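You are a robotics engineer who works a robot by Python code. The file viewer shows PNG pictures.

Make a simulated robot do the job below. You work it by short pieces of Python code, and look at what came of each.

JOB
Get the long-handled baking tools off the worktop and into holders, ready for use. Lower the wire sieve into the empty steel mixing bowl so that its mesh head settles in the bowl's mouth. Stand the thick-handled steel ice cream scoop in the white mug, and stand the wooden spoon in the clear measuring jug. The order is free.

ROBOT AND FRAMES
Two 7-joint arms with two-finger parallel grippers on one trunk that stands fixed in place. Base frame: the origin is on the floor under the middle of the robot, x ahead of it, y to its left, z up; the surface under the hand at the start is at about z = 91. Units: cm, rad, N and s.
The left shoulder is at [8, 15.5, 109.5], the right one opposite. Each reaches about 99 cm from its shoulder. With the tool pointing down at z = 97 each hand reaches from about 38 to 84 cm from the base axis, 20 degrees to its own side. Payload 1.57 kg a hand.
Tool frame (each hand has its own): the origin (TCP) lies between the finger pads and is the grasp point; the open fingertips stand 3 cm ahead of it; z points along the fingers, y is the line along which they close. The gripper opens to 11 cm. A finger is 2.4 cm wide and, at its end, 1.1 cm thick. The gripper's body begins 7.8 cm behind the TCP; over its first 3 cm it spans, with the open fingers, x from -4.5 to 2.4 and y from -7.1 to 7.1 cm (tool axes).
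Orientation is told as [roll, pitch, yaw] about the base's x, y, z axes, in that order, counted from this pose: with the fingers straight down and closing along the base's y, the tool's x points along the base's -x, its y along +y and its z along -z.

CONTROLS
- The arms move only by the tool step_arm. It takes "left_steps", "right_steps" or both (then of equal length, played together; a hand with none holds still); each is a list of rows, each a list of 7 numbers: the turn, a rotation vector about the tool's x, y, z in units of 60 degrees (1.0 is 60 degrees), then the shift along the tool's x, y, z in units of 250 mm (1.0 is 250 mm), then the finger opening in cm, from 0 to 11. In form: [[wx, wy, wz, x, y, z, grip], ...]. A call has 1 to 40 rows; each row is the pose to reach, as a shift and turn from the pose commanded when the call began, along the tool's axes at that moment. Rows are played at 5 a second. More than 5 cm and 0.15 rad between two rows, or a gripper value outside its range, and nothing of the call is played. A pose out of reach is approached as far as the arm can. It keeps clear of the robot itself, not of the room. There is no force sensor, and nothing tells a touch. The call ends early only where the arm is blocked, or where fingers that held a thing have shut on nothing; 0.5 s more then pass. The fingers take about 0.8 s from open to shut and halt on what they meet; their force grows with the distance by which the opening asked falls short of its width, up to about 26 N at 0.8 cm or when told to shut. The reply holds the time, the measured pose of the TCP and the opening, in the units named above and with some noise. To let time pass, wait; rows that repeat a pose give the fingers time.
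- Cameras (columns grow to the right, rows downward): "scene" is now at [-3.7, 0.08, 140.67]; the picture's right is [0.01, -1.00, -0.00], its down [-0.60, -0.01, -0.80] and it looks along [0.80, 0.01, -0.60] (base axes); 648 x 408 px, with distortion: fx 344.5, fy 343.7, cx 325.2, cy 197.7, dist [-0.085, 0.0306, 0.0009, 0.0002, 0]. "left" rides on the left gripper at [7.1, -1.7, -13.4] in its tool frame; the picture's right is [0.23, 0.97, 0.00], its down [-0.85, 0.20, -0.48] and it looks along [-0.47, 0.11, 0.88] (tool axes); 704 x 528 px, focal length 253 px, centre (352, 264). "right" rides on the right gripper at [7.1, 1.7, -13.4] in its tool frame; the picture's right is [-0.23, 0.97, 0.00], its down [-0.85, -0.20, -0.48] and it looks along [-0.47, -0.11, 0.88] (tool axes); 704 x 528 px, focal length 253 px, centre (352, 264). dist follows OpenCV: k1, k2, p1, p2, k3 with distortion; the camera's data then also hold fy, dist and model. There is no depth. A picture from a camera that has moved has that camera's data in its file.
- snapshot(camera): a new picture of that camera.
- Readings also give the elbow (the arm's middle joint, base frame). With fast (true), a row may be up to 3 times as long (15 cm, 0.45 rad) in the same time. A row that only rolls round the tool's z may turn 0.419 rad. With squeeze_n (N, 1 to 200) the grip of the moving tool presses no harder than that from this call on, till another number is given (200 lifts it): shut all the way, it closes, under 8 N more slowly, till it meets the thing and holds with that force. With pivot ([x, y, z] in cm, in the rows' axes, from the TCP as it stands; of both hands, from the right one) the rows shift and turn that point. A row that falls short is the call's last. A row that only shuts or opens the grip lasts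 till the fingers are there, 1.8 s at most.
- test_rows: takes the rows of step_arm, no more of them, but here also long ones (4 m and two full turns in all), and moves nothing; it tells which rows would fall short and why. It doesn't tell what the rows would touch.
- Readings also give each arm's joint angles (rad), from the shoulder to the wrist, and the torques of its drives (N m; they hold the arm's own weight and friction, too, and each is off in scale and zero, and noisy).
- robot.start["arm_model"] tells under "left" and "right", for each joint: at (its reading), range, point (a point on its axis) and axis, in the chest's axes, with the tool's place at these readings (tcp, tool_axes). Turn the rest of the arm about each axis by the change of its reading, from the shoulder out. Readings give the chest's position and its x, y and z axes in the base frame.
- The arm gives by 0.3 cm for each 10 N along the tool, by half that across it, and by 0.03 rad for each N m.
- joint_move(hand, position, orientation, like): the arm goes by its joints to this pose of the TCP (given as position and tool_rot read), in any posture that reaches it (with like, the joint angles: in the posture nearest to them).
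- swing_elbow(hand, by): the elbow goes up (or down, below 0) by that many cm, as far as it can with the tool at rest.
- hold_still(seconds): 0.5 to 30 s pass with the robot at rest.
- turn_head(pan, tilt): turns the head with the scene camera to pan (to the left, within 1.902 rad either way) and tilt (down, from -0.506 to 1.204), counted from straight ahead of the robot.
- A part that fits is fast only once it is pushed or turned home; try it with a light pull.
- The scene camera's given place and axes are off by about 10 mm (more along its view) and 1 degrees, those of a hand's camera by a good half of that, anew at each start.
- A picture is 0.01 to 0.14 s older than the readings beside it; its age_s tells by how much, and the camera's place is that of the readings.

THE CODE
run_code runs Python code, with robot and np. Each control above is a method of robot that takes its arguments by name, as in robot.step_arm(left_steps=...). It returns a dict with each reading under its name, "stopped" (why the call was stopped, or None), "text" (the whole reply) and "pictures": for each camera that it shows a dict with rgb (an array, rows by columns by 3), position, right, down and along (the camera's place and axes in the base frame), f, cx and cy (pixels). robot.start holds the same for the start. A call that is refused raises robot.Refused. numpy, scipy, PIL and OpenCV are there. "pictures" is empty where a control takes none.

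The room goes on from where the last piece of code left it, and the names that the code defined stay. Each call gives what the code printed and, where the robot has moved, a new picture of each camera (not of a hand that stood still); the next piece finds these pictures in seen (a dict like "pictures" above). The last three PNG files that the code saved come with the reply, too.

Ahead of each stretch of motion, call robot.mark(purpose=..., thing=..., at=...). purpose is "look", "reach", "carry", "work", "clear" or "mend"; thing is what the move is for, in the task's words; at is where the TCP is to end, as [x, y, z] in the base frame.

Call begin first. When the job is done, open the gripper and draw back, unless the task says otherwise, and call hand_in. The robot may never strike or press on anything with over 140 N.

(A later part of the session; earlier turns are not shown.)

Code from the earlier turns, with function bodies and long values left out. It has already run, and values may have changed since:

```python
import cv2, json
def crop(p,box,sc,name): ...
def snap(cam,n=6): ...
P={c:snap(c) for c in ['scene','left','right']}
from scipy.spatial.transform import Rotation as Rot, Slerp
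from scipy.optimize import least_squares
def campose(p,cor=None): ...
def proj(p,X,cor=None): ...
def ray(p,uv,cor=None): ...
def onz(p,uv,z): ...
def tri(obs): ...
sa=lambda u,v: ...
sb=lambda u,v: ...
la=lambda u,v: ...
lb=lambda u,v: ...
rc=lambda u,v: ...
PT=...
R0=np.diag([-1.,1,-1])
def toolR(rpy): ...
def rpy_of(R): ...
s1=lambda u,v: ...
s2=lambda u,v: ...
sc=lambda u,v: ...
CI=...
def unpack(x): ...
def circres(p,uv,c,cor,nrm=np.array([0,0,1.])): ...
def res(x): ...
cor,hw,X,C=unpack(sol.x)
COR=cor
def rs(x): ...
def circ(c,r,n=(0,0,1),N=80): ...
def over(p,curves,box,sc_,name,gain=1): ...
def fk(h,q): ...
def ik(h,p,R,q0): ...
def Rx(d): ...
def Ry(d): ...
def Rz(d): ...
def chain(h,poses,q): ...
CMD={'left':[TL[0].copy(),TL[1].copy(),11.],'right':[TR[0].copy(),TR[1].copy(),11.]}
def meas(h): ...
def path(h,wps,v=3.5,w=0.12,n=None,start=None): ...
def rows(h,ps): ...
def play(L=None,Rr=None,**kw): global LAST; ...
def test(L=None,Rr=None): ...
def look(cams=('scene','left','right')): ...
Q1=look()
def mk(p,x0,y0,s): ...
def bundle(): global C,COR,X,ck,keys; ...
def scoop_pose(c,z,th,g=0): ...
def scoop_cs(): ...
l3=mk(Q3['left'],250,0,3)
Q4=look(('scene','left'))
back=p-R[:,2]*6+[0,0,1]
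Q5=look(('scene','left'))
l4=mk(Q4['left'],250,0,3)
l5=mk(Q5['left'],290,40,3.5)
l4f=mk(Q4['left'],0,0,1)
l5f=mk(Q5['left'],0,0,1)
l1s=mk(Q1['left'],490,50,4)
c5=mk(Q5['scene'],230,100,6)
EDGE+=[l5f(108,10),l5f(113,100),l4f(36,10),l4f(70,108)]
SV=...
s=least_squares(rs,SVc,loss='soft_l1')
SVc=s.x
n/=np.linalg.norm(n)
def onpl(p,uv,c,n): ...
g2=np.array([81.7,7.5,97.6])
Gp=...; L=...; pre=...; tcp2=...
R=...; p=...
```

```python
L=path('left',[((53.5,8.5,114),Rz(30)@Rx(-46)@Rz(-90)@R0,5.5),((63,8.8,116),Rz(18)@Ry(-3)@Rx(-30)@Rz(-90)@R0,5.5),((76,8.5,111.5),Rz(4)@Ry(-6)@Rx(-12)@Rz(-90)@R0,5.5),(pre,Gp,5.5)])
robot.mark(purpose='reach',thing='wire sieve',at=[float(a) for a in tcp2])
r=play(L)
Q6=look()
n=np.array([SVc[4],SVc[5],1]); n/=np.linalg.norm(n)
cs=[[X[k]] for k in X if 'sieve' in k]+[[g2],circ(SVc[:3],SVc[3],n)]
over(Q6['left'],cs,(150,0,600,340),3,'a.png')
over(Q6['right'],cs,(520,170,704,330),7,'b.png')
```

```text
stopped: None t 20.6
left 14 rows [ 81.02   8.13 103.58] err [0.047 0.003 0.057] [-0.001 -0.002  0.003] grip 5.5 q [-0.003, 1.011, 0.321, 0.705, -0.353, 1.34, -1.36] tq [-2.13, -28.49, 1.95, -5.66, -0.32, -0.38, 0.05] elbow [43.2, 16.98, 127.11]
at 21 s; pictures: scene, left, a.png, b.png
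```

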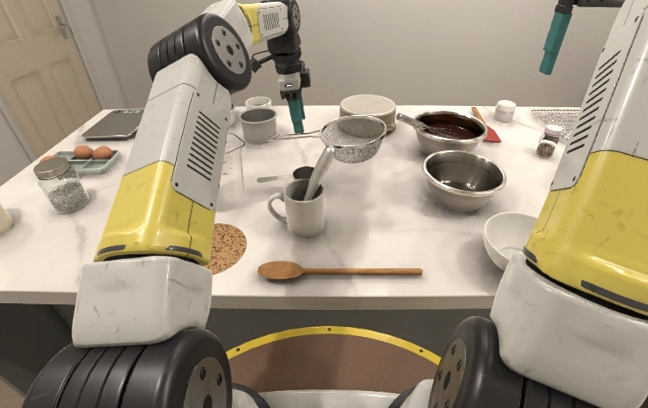

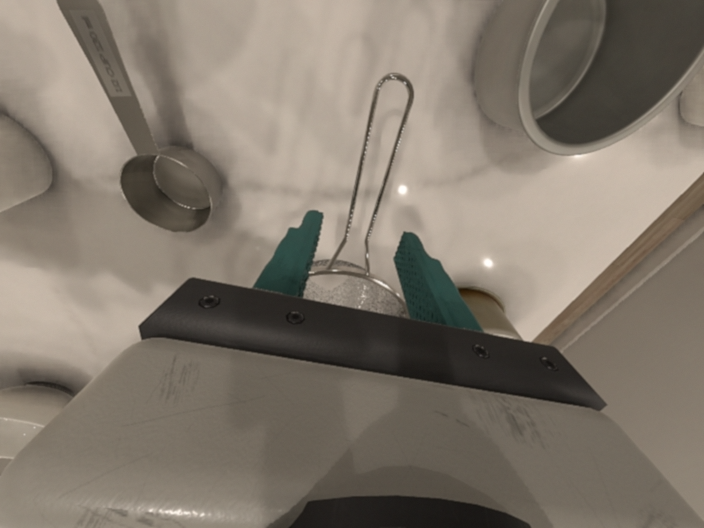

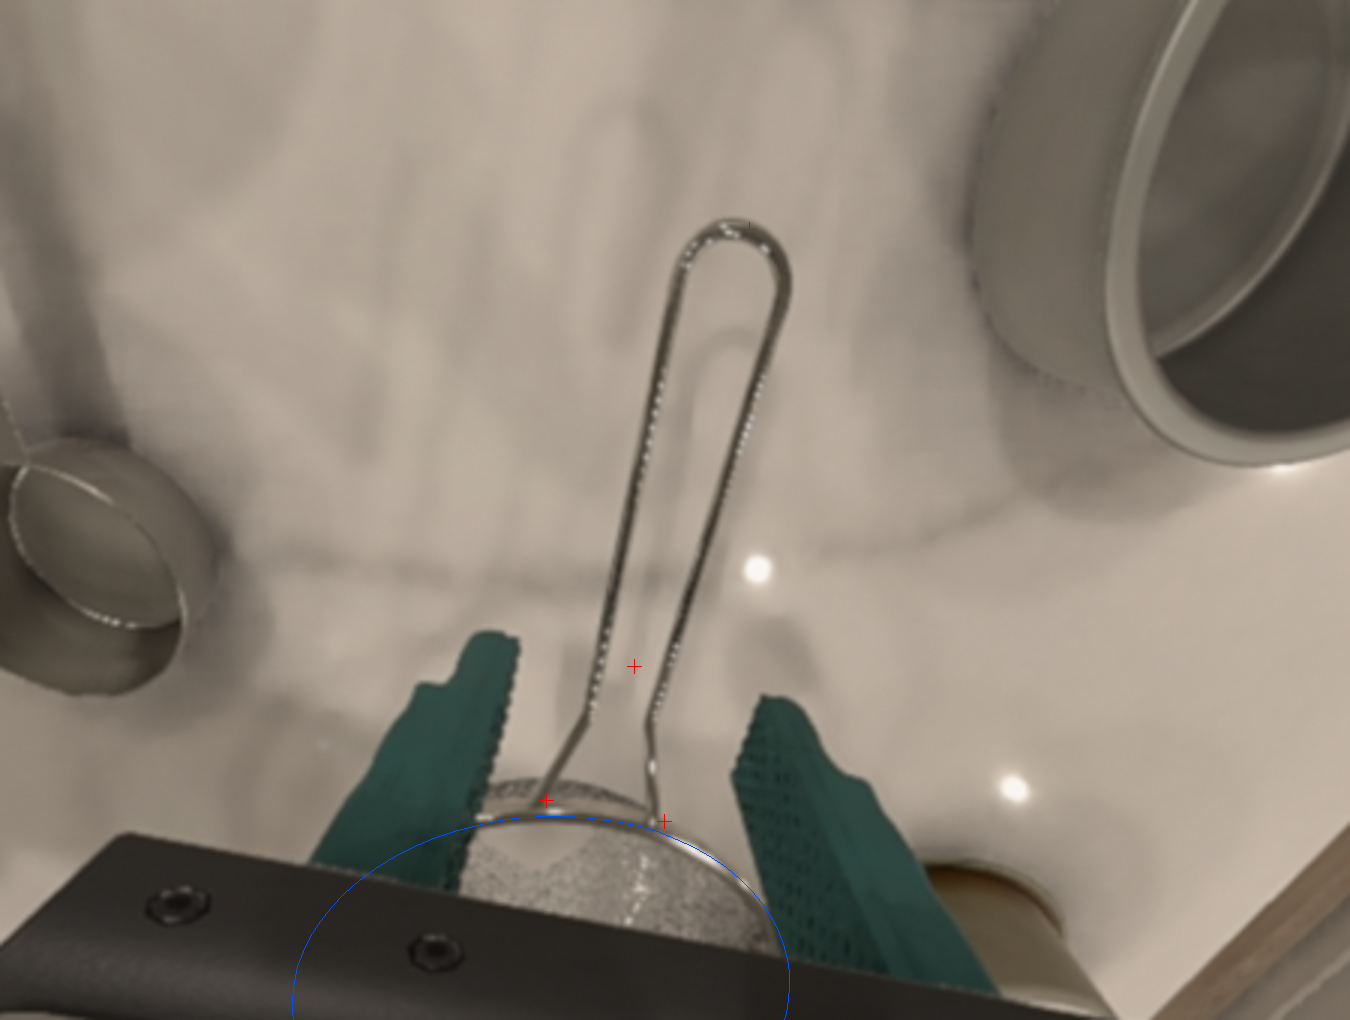

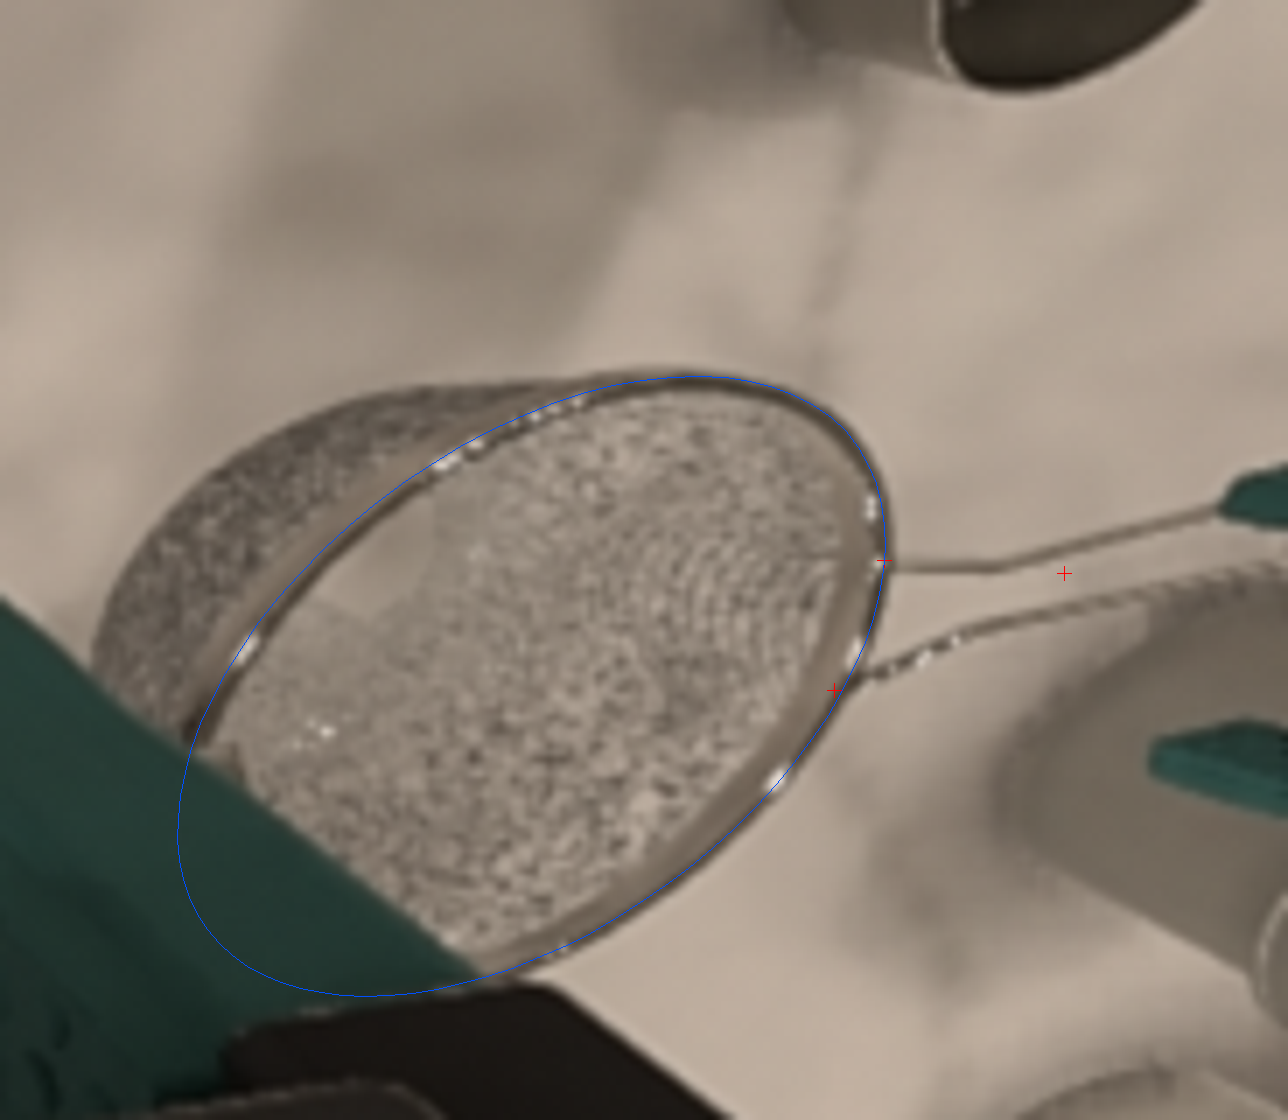

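```python
l6=mk(Q6['left'],150,0,3); r6=mk(Q6['right'],520,170,7)
print(tri([l6(588,716),r6(1000,567)]),tri([l6(649,724),r6(968,633)]))
c0=np.array([81.7,7.5,97.6]); n0=np.array([0,.104,1])
w=[onpl(*o,c0,n0) for o in [l6(588,716),l6(649,724),l6(680,275),l6(785,293)]]
print(w); wm=(w[0]+w[1])/2; ax=(w[2]+w[3])/2-wm; ax/=np.linalg.norm(ax); yaw=np.degrees(np.arctan2(-ax[0],ax[1])); print(wm,yaw)
g2=wm+ax*1.45
G2=Rz(yaw)@Ry(-4)@Rx(-6)@Rz(-90)@R0; tcp2=g2-G2[:,2]*1.3
L=path('left',[(tcp2,G2,4.2)],v=2.0)+[[tcp2,G2,0]]
r=play(L)
Q7=look()
over(Q7['left'],cs,(150,0,600,340),3,'a.png')
over(Q7['right'],cs,(520,170,704,330),7,'b.png')
over(Q7['scene'],cs,(255,90,425,180),8,'c.png')
```

```text
(array([80.905,  5.724, 97.702]), [array([1.5, 1. ]), array([ 0.2, -0.9])]) (array([82.799,  5.688, 97.598]), [array([2. , 1.4]), array([ 0.2, -1.2])])
[array([80.744,  5.837, 97.773]), array([82.534,  5.888, 97.768]), array([80.502, 16.329, 96.682]), array([82.888, 16.554, 96.658])]
[81.639  5.863 97.77 ] -0.30134935811665076
stopped: None t 23.6
left 6 rows [81.6   7.52 99.02] err [0.043 0.079 0.11 ] [ 0.004 -0.002  0.002] grip 2.54 q [-0.021, 1.126, 0.311, 0.597, -0.354, 1.384, -1.379] tq [-3.02, -29.1, 1.72, -7.15, -0.15, -0.19, -0.01] elbow [44.75, 15.72, 123.36]
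at 24 s; pictures: scene, left, a.png, b.png, c.png
```

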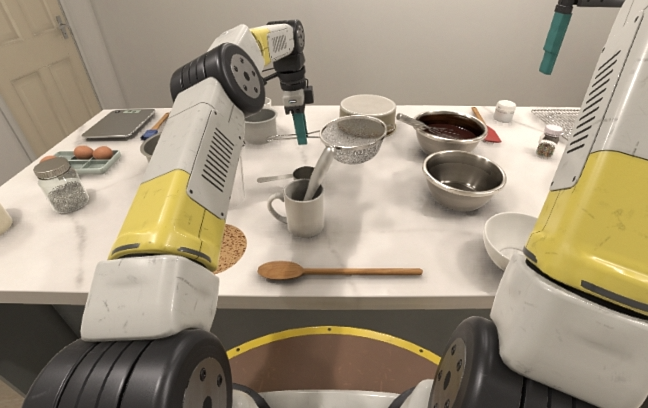

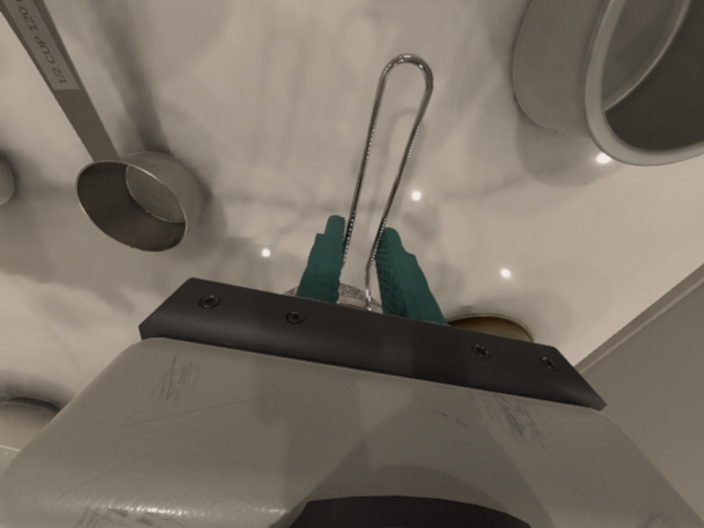

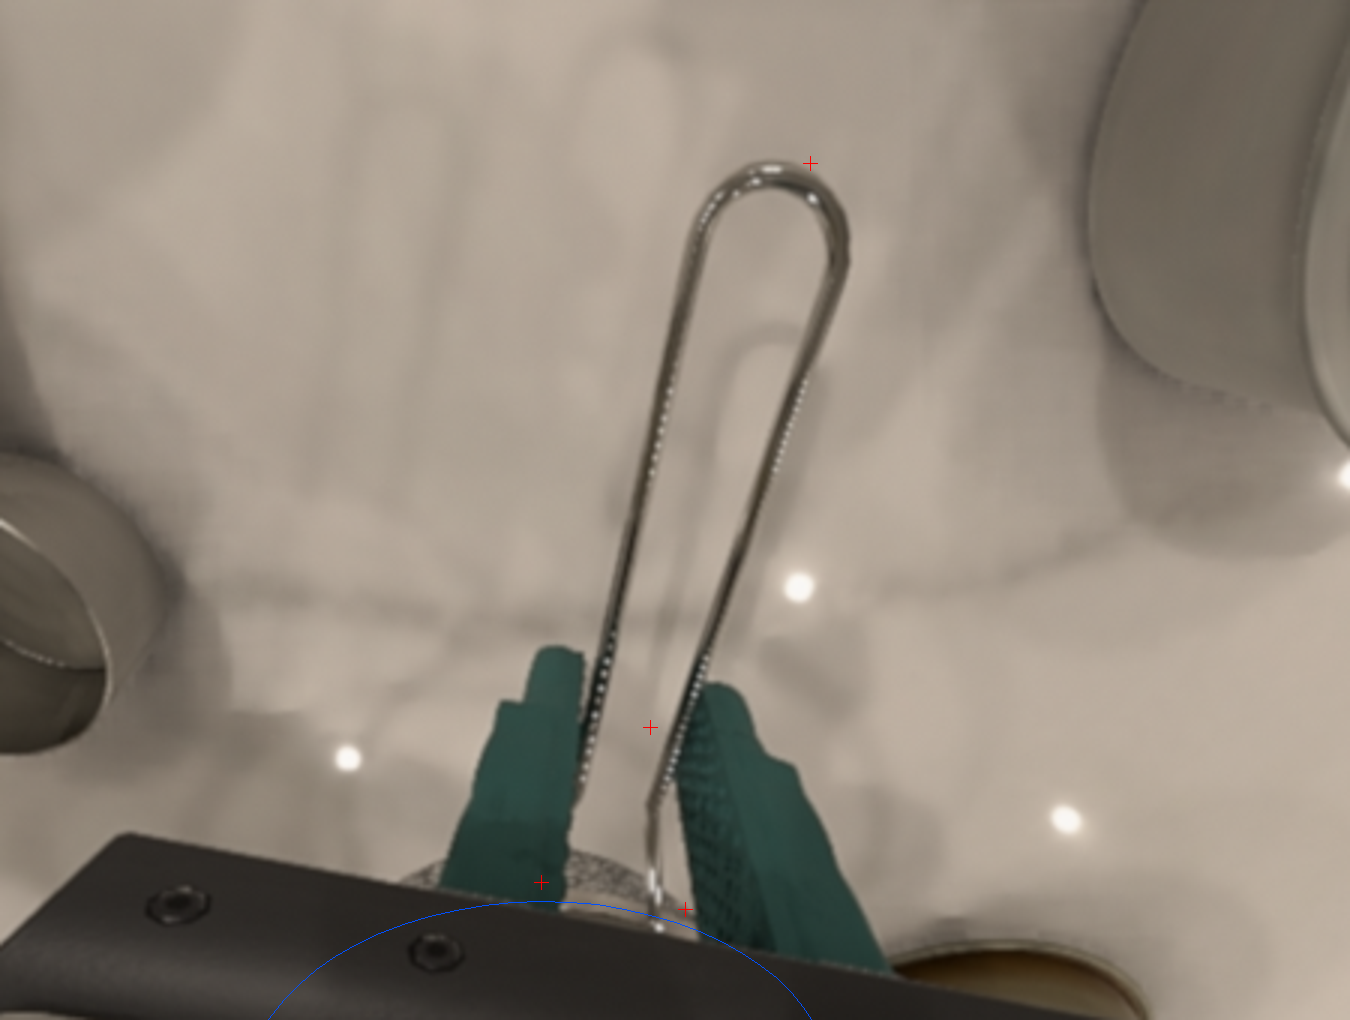

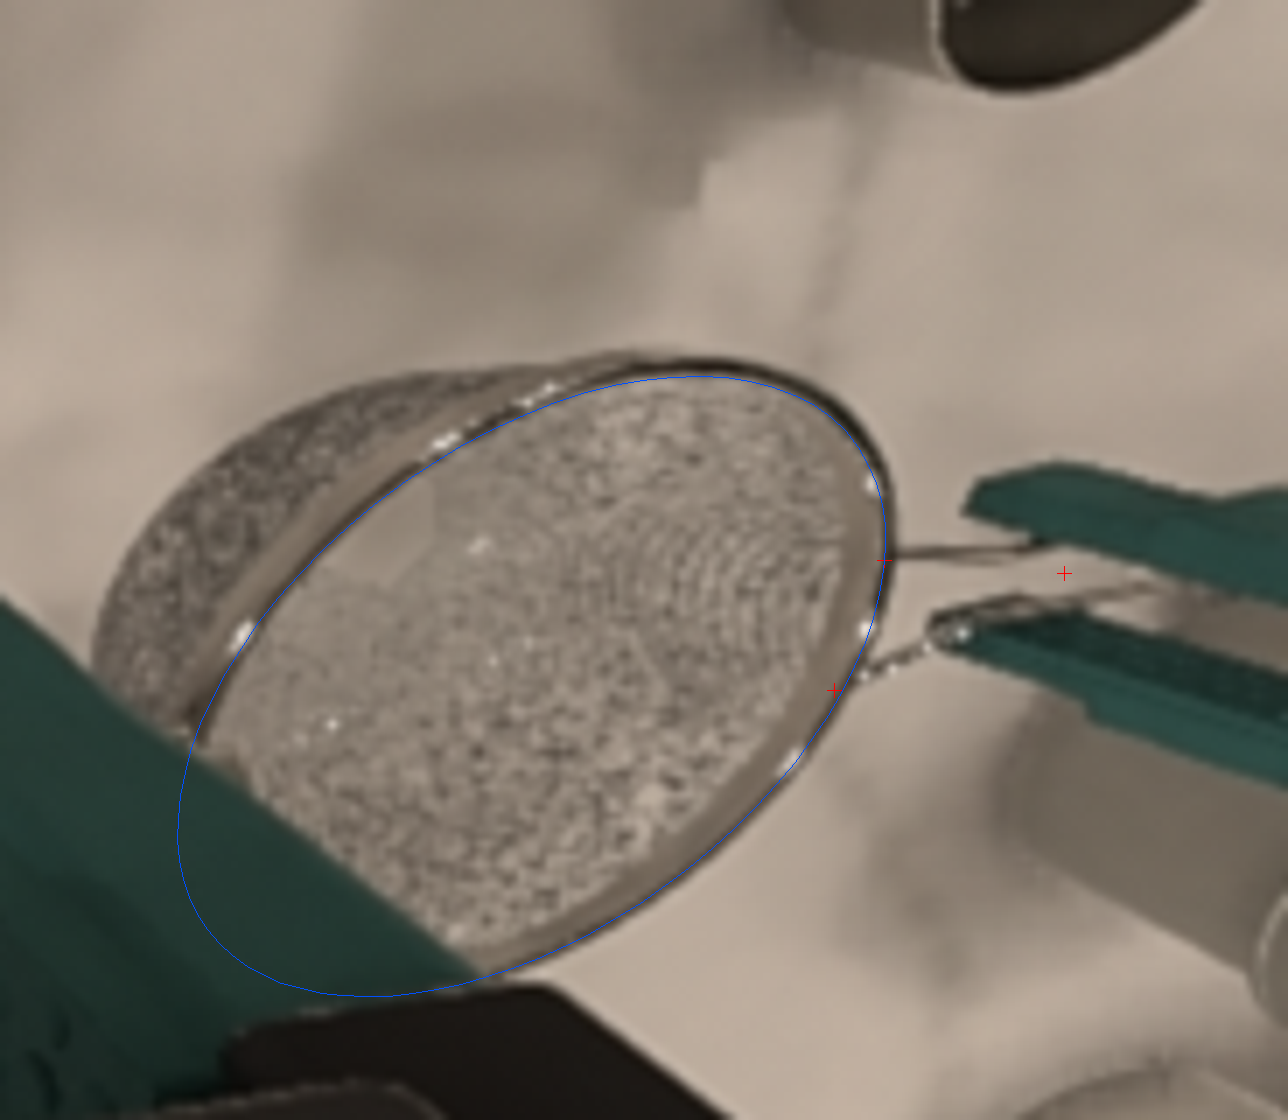

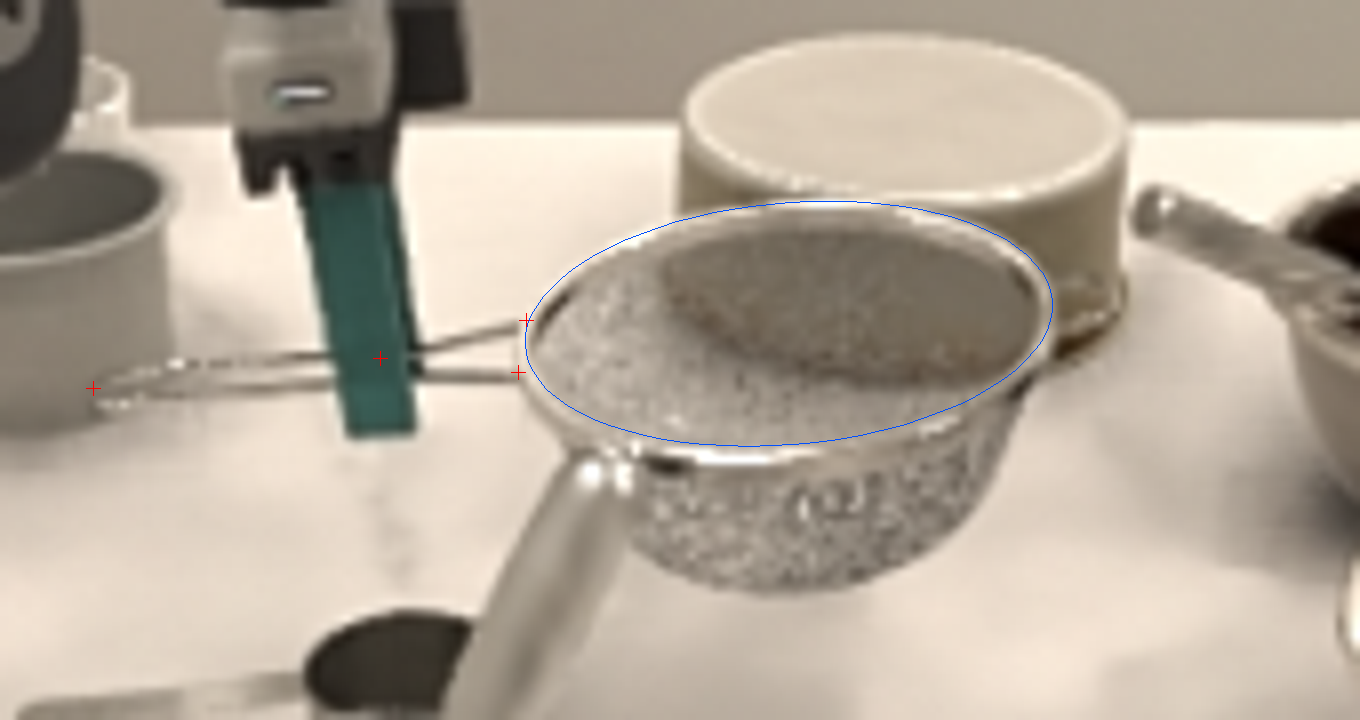

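```python
sh=G2.T@(np.array([81.5,-6.2,98.9])-tcp2); sn=G2.T@np.array([-.05,.104,1]); sn/=np.linalg.norm(sn)
robot.mark(purpose='carry',thing='wire sieve',at=[62.5,-17.0,100.5])
L=path('left',[(tcp2+[-.5,.8,2.5],G2,0),(tcp2+[-3,3.5,9],Ry(-1)@G2,0)],v=2.5)
print(robot.test_rows(left_steps=rows('left',L))['text'])
r=play(L)
Q8=look()
def sv_cs():
    p,R,_=CMD['left']; return [circ(p+R@sh,8.83,R@sn),circ(C['bowl'][:3],C['bowl'][3])]
over(Q8['right'],sv_cs(),(500,150,704,330),6,'b.png')
over(Q8['scene'],sv_cs(),(235,60,425,180),7,'c.png')
```

```text
every row is in reach
stopped: None t 25.5
left 7 rows [ 78.62  11.09 108.  ] err [0.063 0.149 0.09 ] [ 0.004 -0.001 -0.001] grip 2.54 q [0.033, 0.922, 0.325, 0.744, -0.33, 1.428, -1.398] tq [-3.3, -27.51, 2.19, -7.36, -0.04, -0.21, -0.04] elbow [41.39, 18.67, 130.04]
at 26 s; pictures: scene, left, b.png, c.png
```

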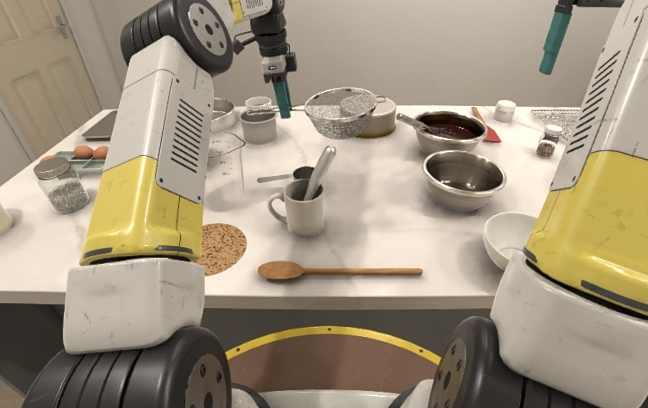

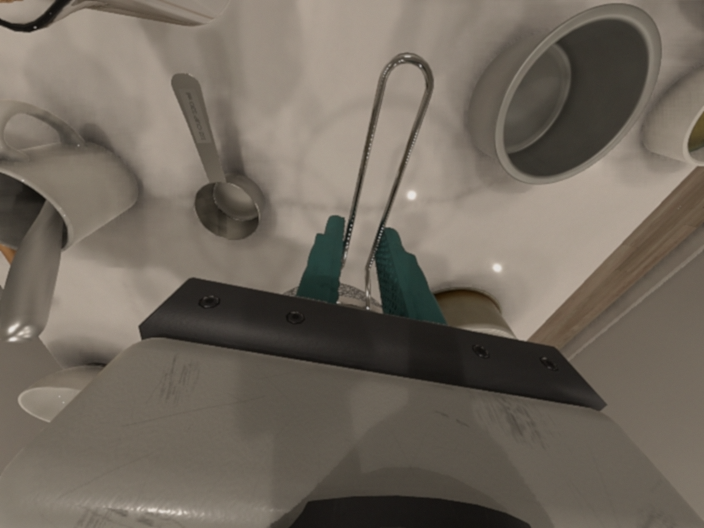

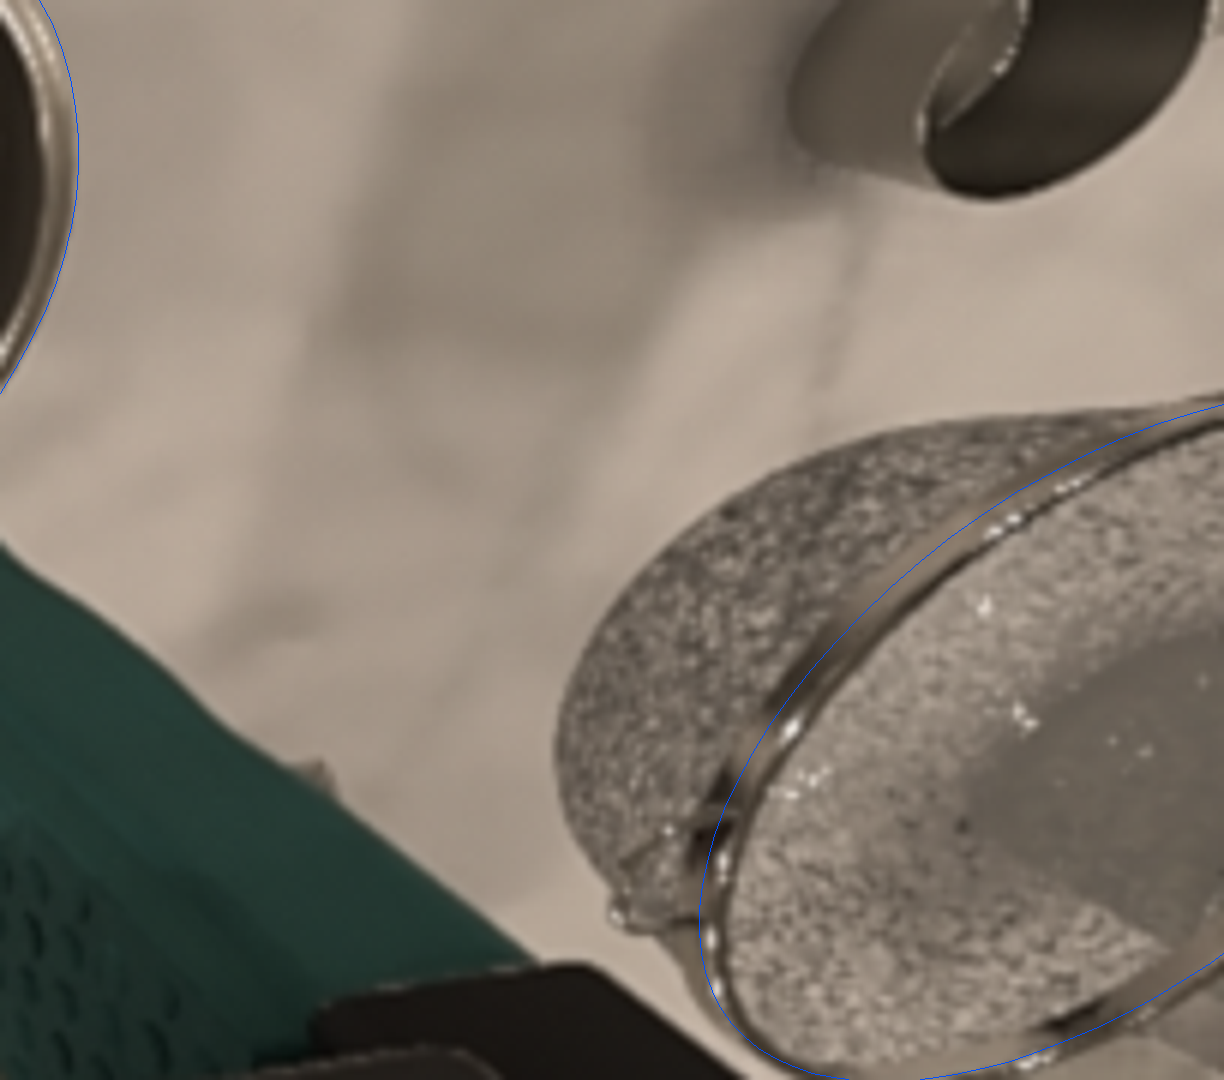

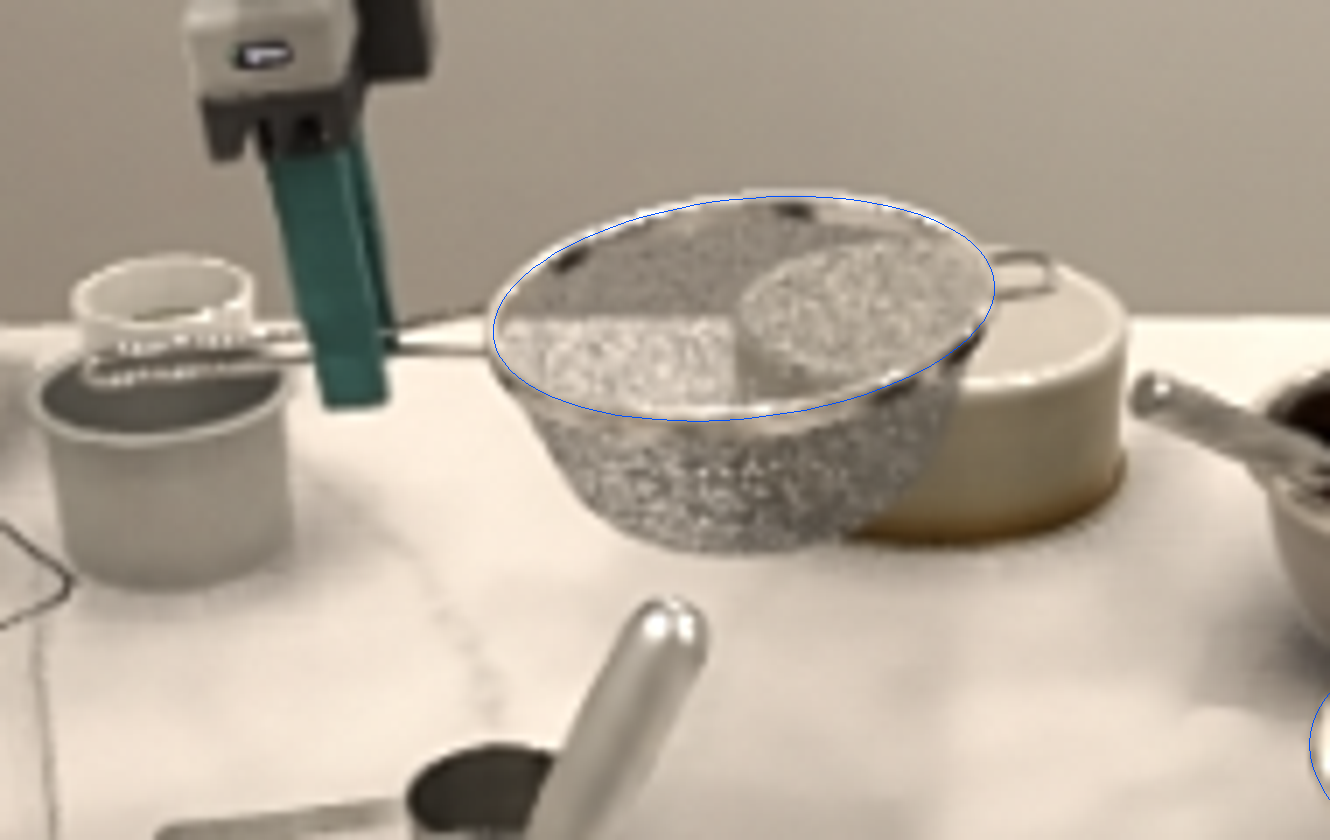

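```python
BOWL=np.array([62.6,-30.48,0])
def level(R,nl):
    a=R@nl; v=np.cross(a,[0,0,1]); return Rot.from_rotvec(v/np.linalg.norm(v)*np.arcsin(np.linalg.norm(v))).as_matrix()@R
R2=level(G2,sn); print(rpy_of(R2))
def sv_pose(c,R,g=0): return (np.array(c,float)-R@sh,R,g)
Rm=Slerp([0,1],Rot.from_matrix([CMD['left'][1],R2]))
L=path('left',[sv_pose((71.5,-6,114),Rm(.25).as_matrix()),sv_pose((64.5,-22,113),Rm(.75).as_matrix()),sv_pose(BOWL+[0,0,107],R2)],v=2.8)
mesh=np.concatenate([circ(sh-sn*8.3*np.sin(a),9.1*np.cos(a)**.8,sn) for a in np.linspace(0,1.5,12)]+[[sh+[-11.3,0,0]]])
obst={'whisk':np.linspace([77,-16.5,105.4],[81,-28,99],10),'scoop':np.array([[55.8,-.25,108.2]]),'bowl':circ(C['bowl'][:3],9.2)}
for k,o in obst.items(): print(k,min(np.linalg.norm((p+mesh@R.T)[:,None]-o[None],axis=2).min() for p,R,g in L))
t=robot.test_rows(left_steps=rows('left',L))['text']; print(t)
if 'every row' in t:
    r=play(L)
    Q9=look()
    over(Q9['right'],sv_cs(),(370,100,620,290),6,'b.png')
    over(Q9['scene'],sv_cs(),(370,90,540,220),8,'c.png')
```

```text
[ 0.019 -0.001 -1.581]
whisk 4.028795791750707
scoop 7.926414140169316
bowl 3.666325421547654
every row is in reach
stopped: None t 30.0
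left 16 rows [ 62.71 -16.86 108.49] err [0.017 0.053 0.074] [ 0.    -0.002 -0.003] grip 2.54 q [-0.405, 0.796, 0.353, 1.117, -0.4, 1.36, -0.815] tq [-1.48, -25.9, 2.59, -6.8, -0.28, -0.21, 0.04] elbow [35.8, 6.62, 136.32]
at 30 s; pictures: scene, left, b.png, c.png
```

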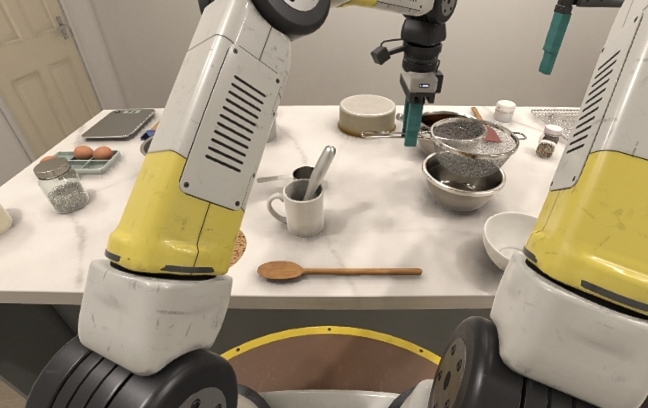

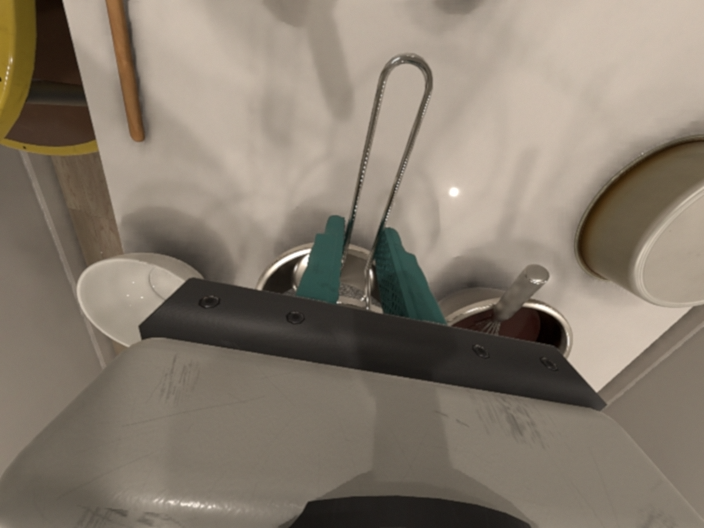

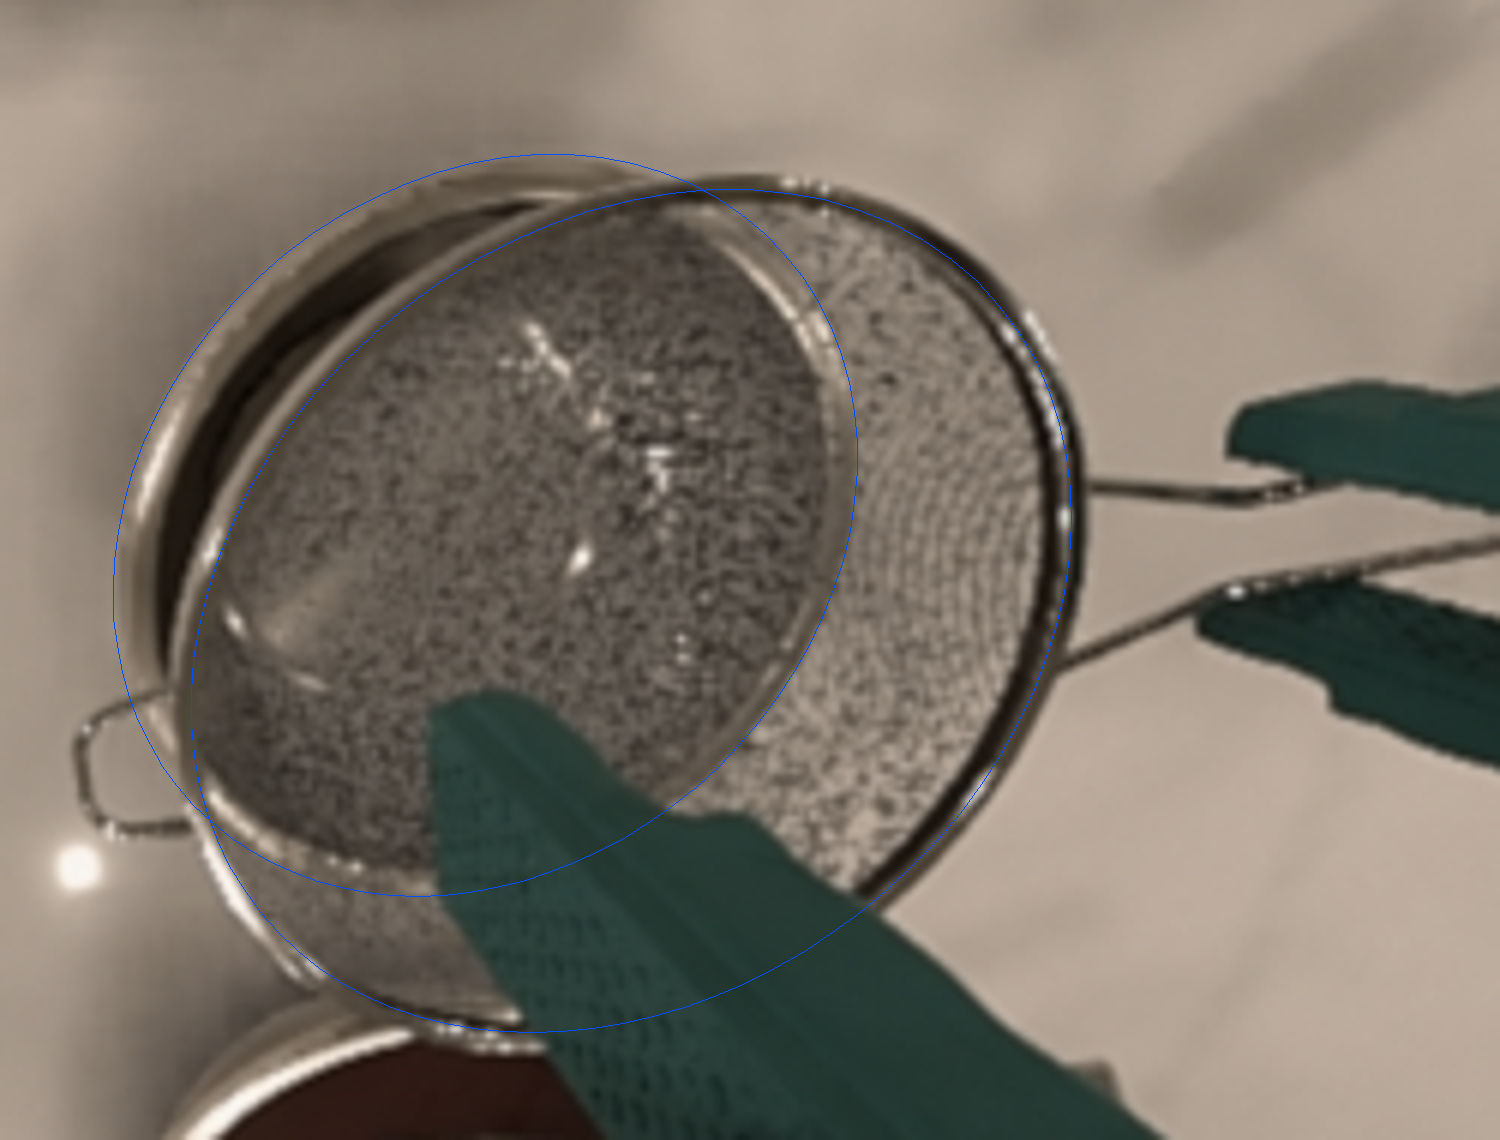

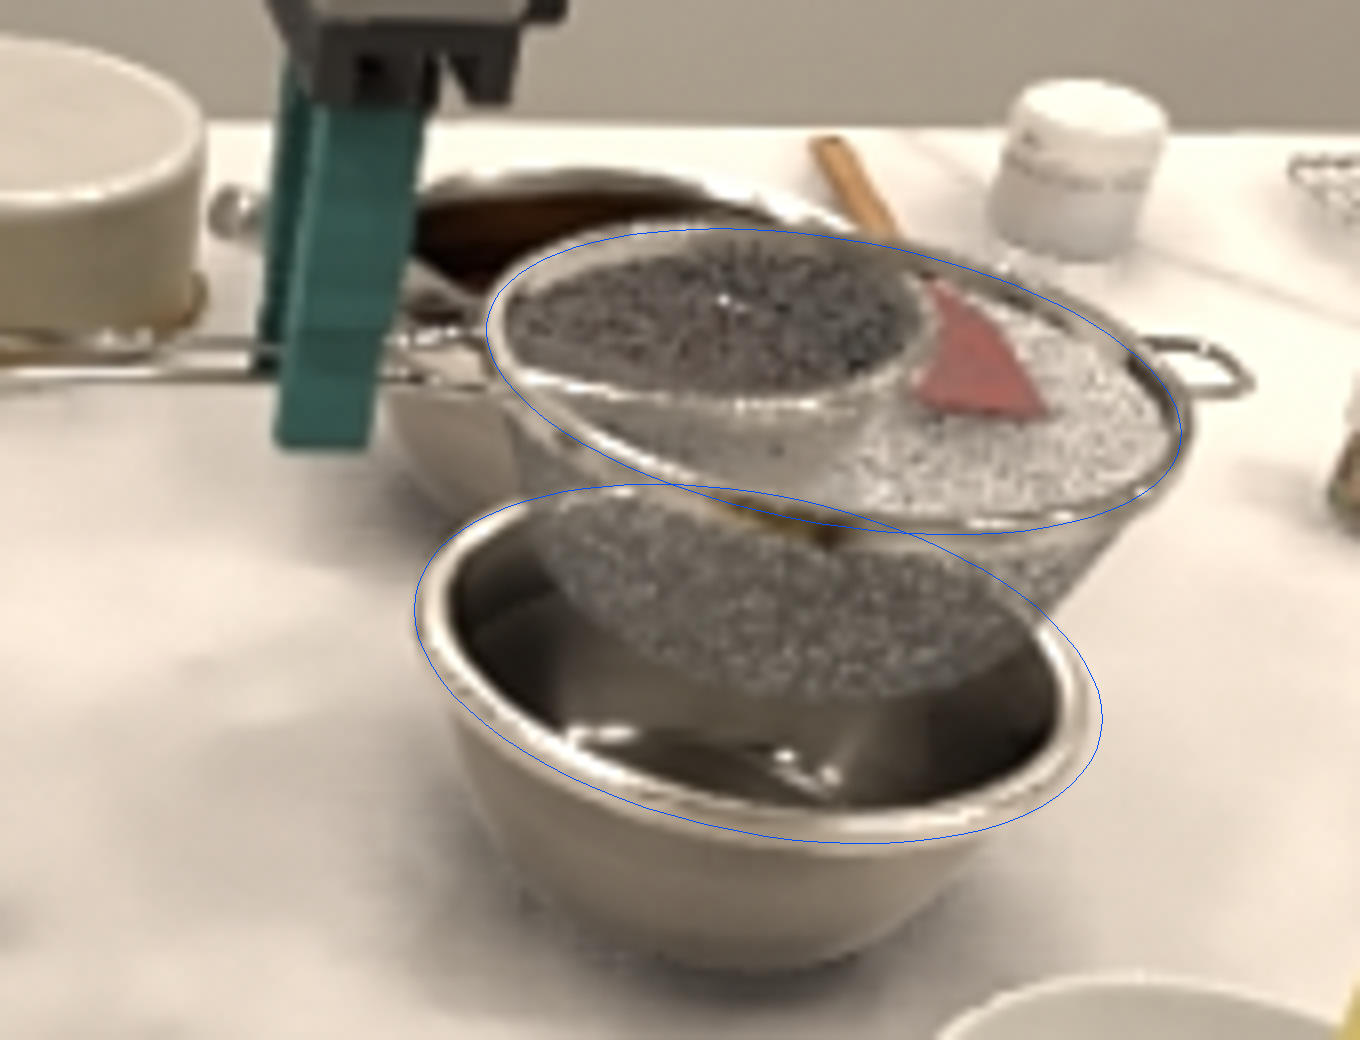

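```python
r9=mk(Q9['right'],370,100,6); c9=mk(Q9['scene'],370,90,8)
rim=[r9(750,187),r9(900,222),r9(1020,335),r9(1068,515),r9(1045,665),r9(975,795),r9(880,895),r9(490,1037),r9(310,975),r9(215,860),r9(180,700),r9(210,555),r9(330,365),r9(540,222),c9(492,325),c9(560,255),c9(720,225),c9(1000,280),c9(1140,352),c9(1187,430),c9(1140,495),c9(1000,523),c9(650,468),c9(540,405)]
def rs2(x):
    n=np.array([x[4],x[5],1]); n/=np.linalg.norm(n); return [circres(p,uv,x[:4],COR,n) for p,uv in rim]
s=least_squares(rs2,[62.6,-30.5,107,8.85,0,0]); print(s.x,s.fun.round(1)); S9=s.x
inner=[c9(447,610),c9(1060,705),c9(850,808),c9(600,745),r9(158,590),r9(240,370),r9(400,235),rc(98,870),rc(512,860),rc(305,672),rc(305,1070)]
s=least_squares(lambda x:[circres(p,uv,x,COR) for p,uv in inner],C['bowl']); print('inner',s.x,s.fun.round(1))
r8=mk(Q8['right'],500,150,6); c8=mk(Q8['scene'],235,60,7)
p,R,_=CMD['left']; sh2=R.T@(S9[:3]-p); sn2=R.T@np.r_[S9[4:],1]; sn2/=np.linalg.norm(sn2)
def prof(obs,p,R):
    c=p+R@sh2; n=R@sn2
    return np.array([[np.linalg.norm(onpl(a,uv,c-n*d,n)-(c-n*d)) for d in np.arange(0,9)] for a,uv in obs])
print(prof([r8(553,750),r8(590,630),r8(700,520),r8(850,440),r8(1000,415),r8(1130,405),r8(580,860),c8(530,415),c8(600,510),c8(740,552),c8(850,535),c8(940,440),c8(965,375)],tcp2+[-3,3.5,9],Ry(-1)@G2).round(1))
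```

```text
[ 62.595 -30.65  107.098   8.909   0.013  -0.003] [ 0.   0.5 -0.2 -0.6  0.2  0.2 -0.1  0.3  0.4 -0.1  0.  -0.1  0.2  0.4 -0.2 -0.3  0.4 -0.4 -0.3 -0.7 -0.3 -0.6  0.1 -0. ]
inner [ 62.534 -30.439  98.652   8.317] [ 1.1 -0.8  0.1 -0.7 -0.  -0.5  0.2  0.8 -0.8  0.4  0. ]
[[13.8 12.5 11.2 10.   8.8  7.6  6.6  5.6  4.9]
 [14.7 13.4 12.1 10.7  9.4  8.1  6.8  5.5  4.2]
 [14.3 13.  11.7 10.4  9.1  7.8  6.6  5.4  4.3]
 [13.  11.8 10.6  9.4  8.3  7.4  6.6  6.1  5.8]
 [11.1 10.   9.   8.2  7.5  7.2  7.2  7.5  8. ]
 [ 9.7  8.9  8.3  8.   8.   8.3  8.9  9.8 10.9]
 [11.9 10.8  9.7  8.7  7.8  7.2  6.9  6.8  7.1]
 [10.5  9.4  8.5  8.2  8.3  8.8  9.8 11.1 12.5]
 [15.1 13.5 11.9 10.4  9.   7.7  6.8  6.2  6.2]
 [17.7 15.9 14.2 12.5 10.8  9.1  7.4  5.7  4. ]
 [17.4 15.7 14.  12.4 10.7  9.   7.4  5.9  4.5]
 [13.2 11.6 10.1  8.8  7.6  6.9  6.6  6.8  7.5]
 [10.3  9.   8.1  7.6  7.6  8.1  9.1 10.3 11.8]]
at 30 s; pictures: none, as the robot has not moved
```

```python
sh=sh2; sn=sn2; R2=level(CMD['left'][1],sn); BOWL=np.array([62.6,-30.46,0])
L=path('left',[sv_pose(BOWL+[0,0,99.7],R2)],v=1.3)
r=play(L)
Q10=look()
over(Q10['right'],sv_cs(),(370,100,620,290),6,'b.png')
over(Q10['scene'],sv_cs(),(370,90,540,220),8,'c.png')
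def shift(a,b,box):
    A=cv2.cvtColor(a['rgb'].astype(np.float32),cv2.COLOR_RGB2GRAY); B=cv2.cvtColor(b['rgb'].astype(np.float32),cv2.COLOR_RGB2GRAY)
    x0,y0,x1,y1=box; m=cv2.matchTemplate(B[y0-20:y1+20,x0-20:x1+20],A[y0:y1,x0:x1],cv2.TM_CCOEFF_NORMED); return np.array(cv2.minMaxLoc(m)[3])-20,m.max()
print(shift(Q9['left'],Q10['left'],(375,48,438,100)),shift(Q7['left'],Q10['left'],(375,48,438,100)))
```

```text
stopped: None t 31.8
left 8 rows [ 62.79 -16.63 101.41] err [0.109 0.089 0.435] [-0.014  0.    -0.002] grip 2.55 q [-0.374, 0.831, 0.337, 1.262, -0.415, 1.166, -0.789] tq [-0.96, -21.82, 1.9, -4.97, -0.81, 0.05, -0.14] elbow [36.65, 6.95, 135.02]
(array([-1,  2]), np.float32(0.91503966)) (array([-2,  2]), np.float32(0.88887894))
at 32 s; pictures: scene, left, b.png, c.png
```

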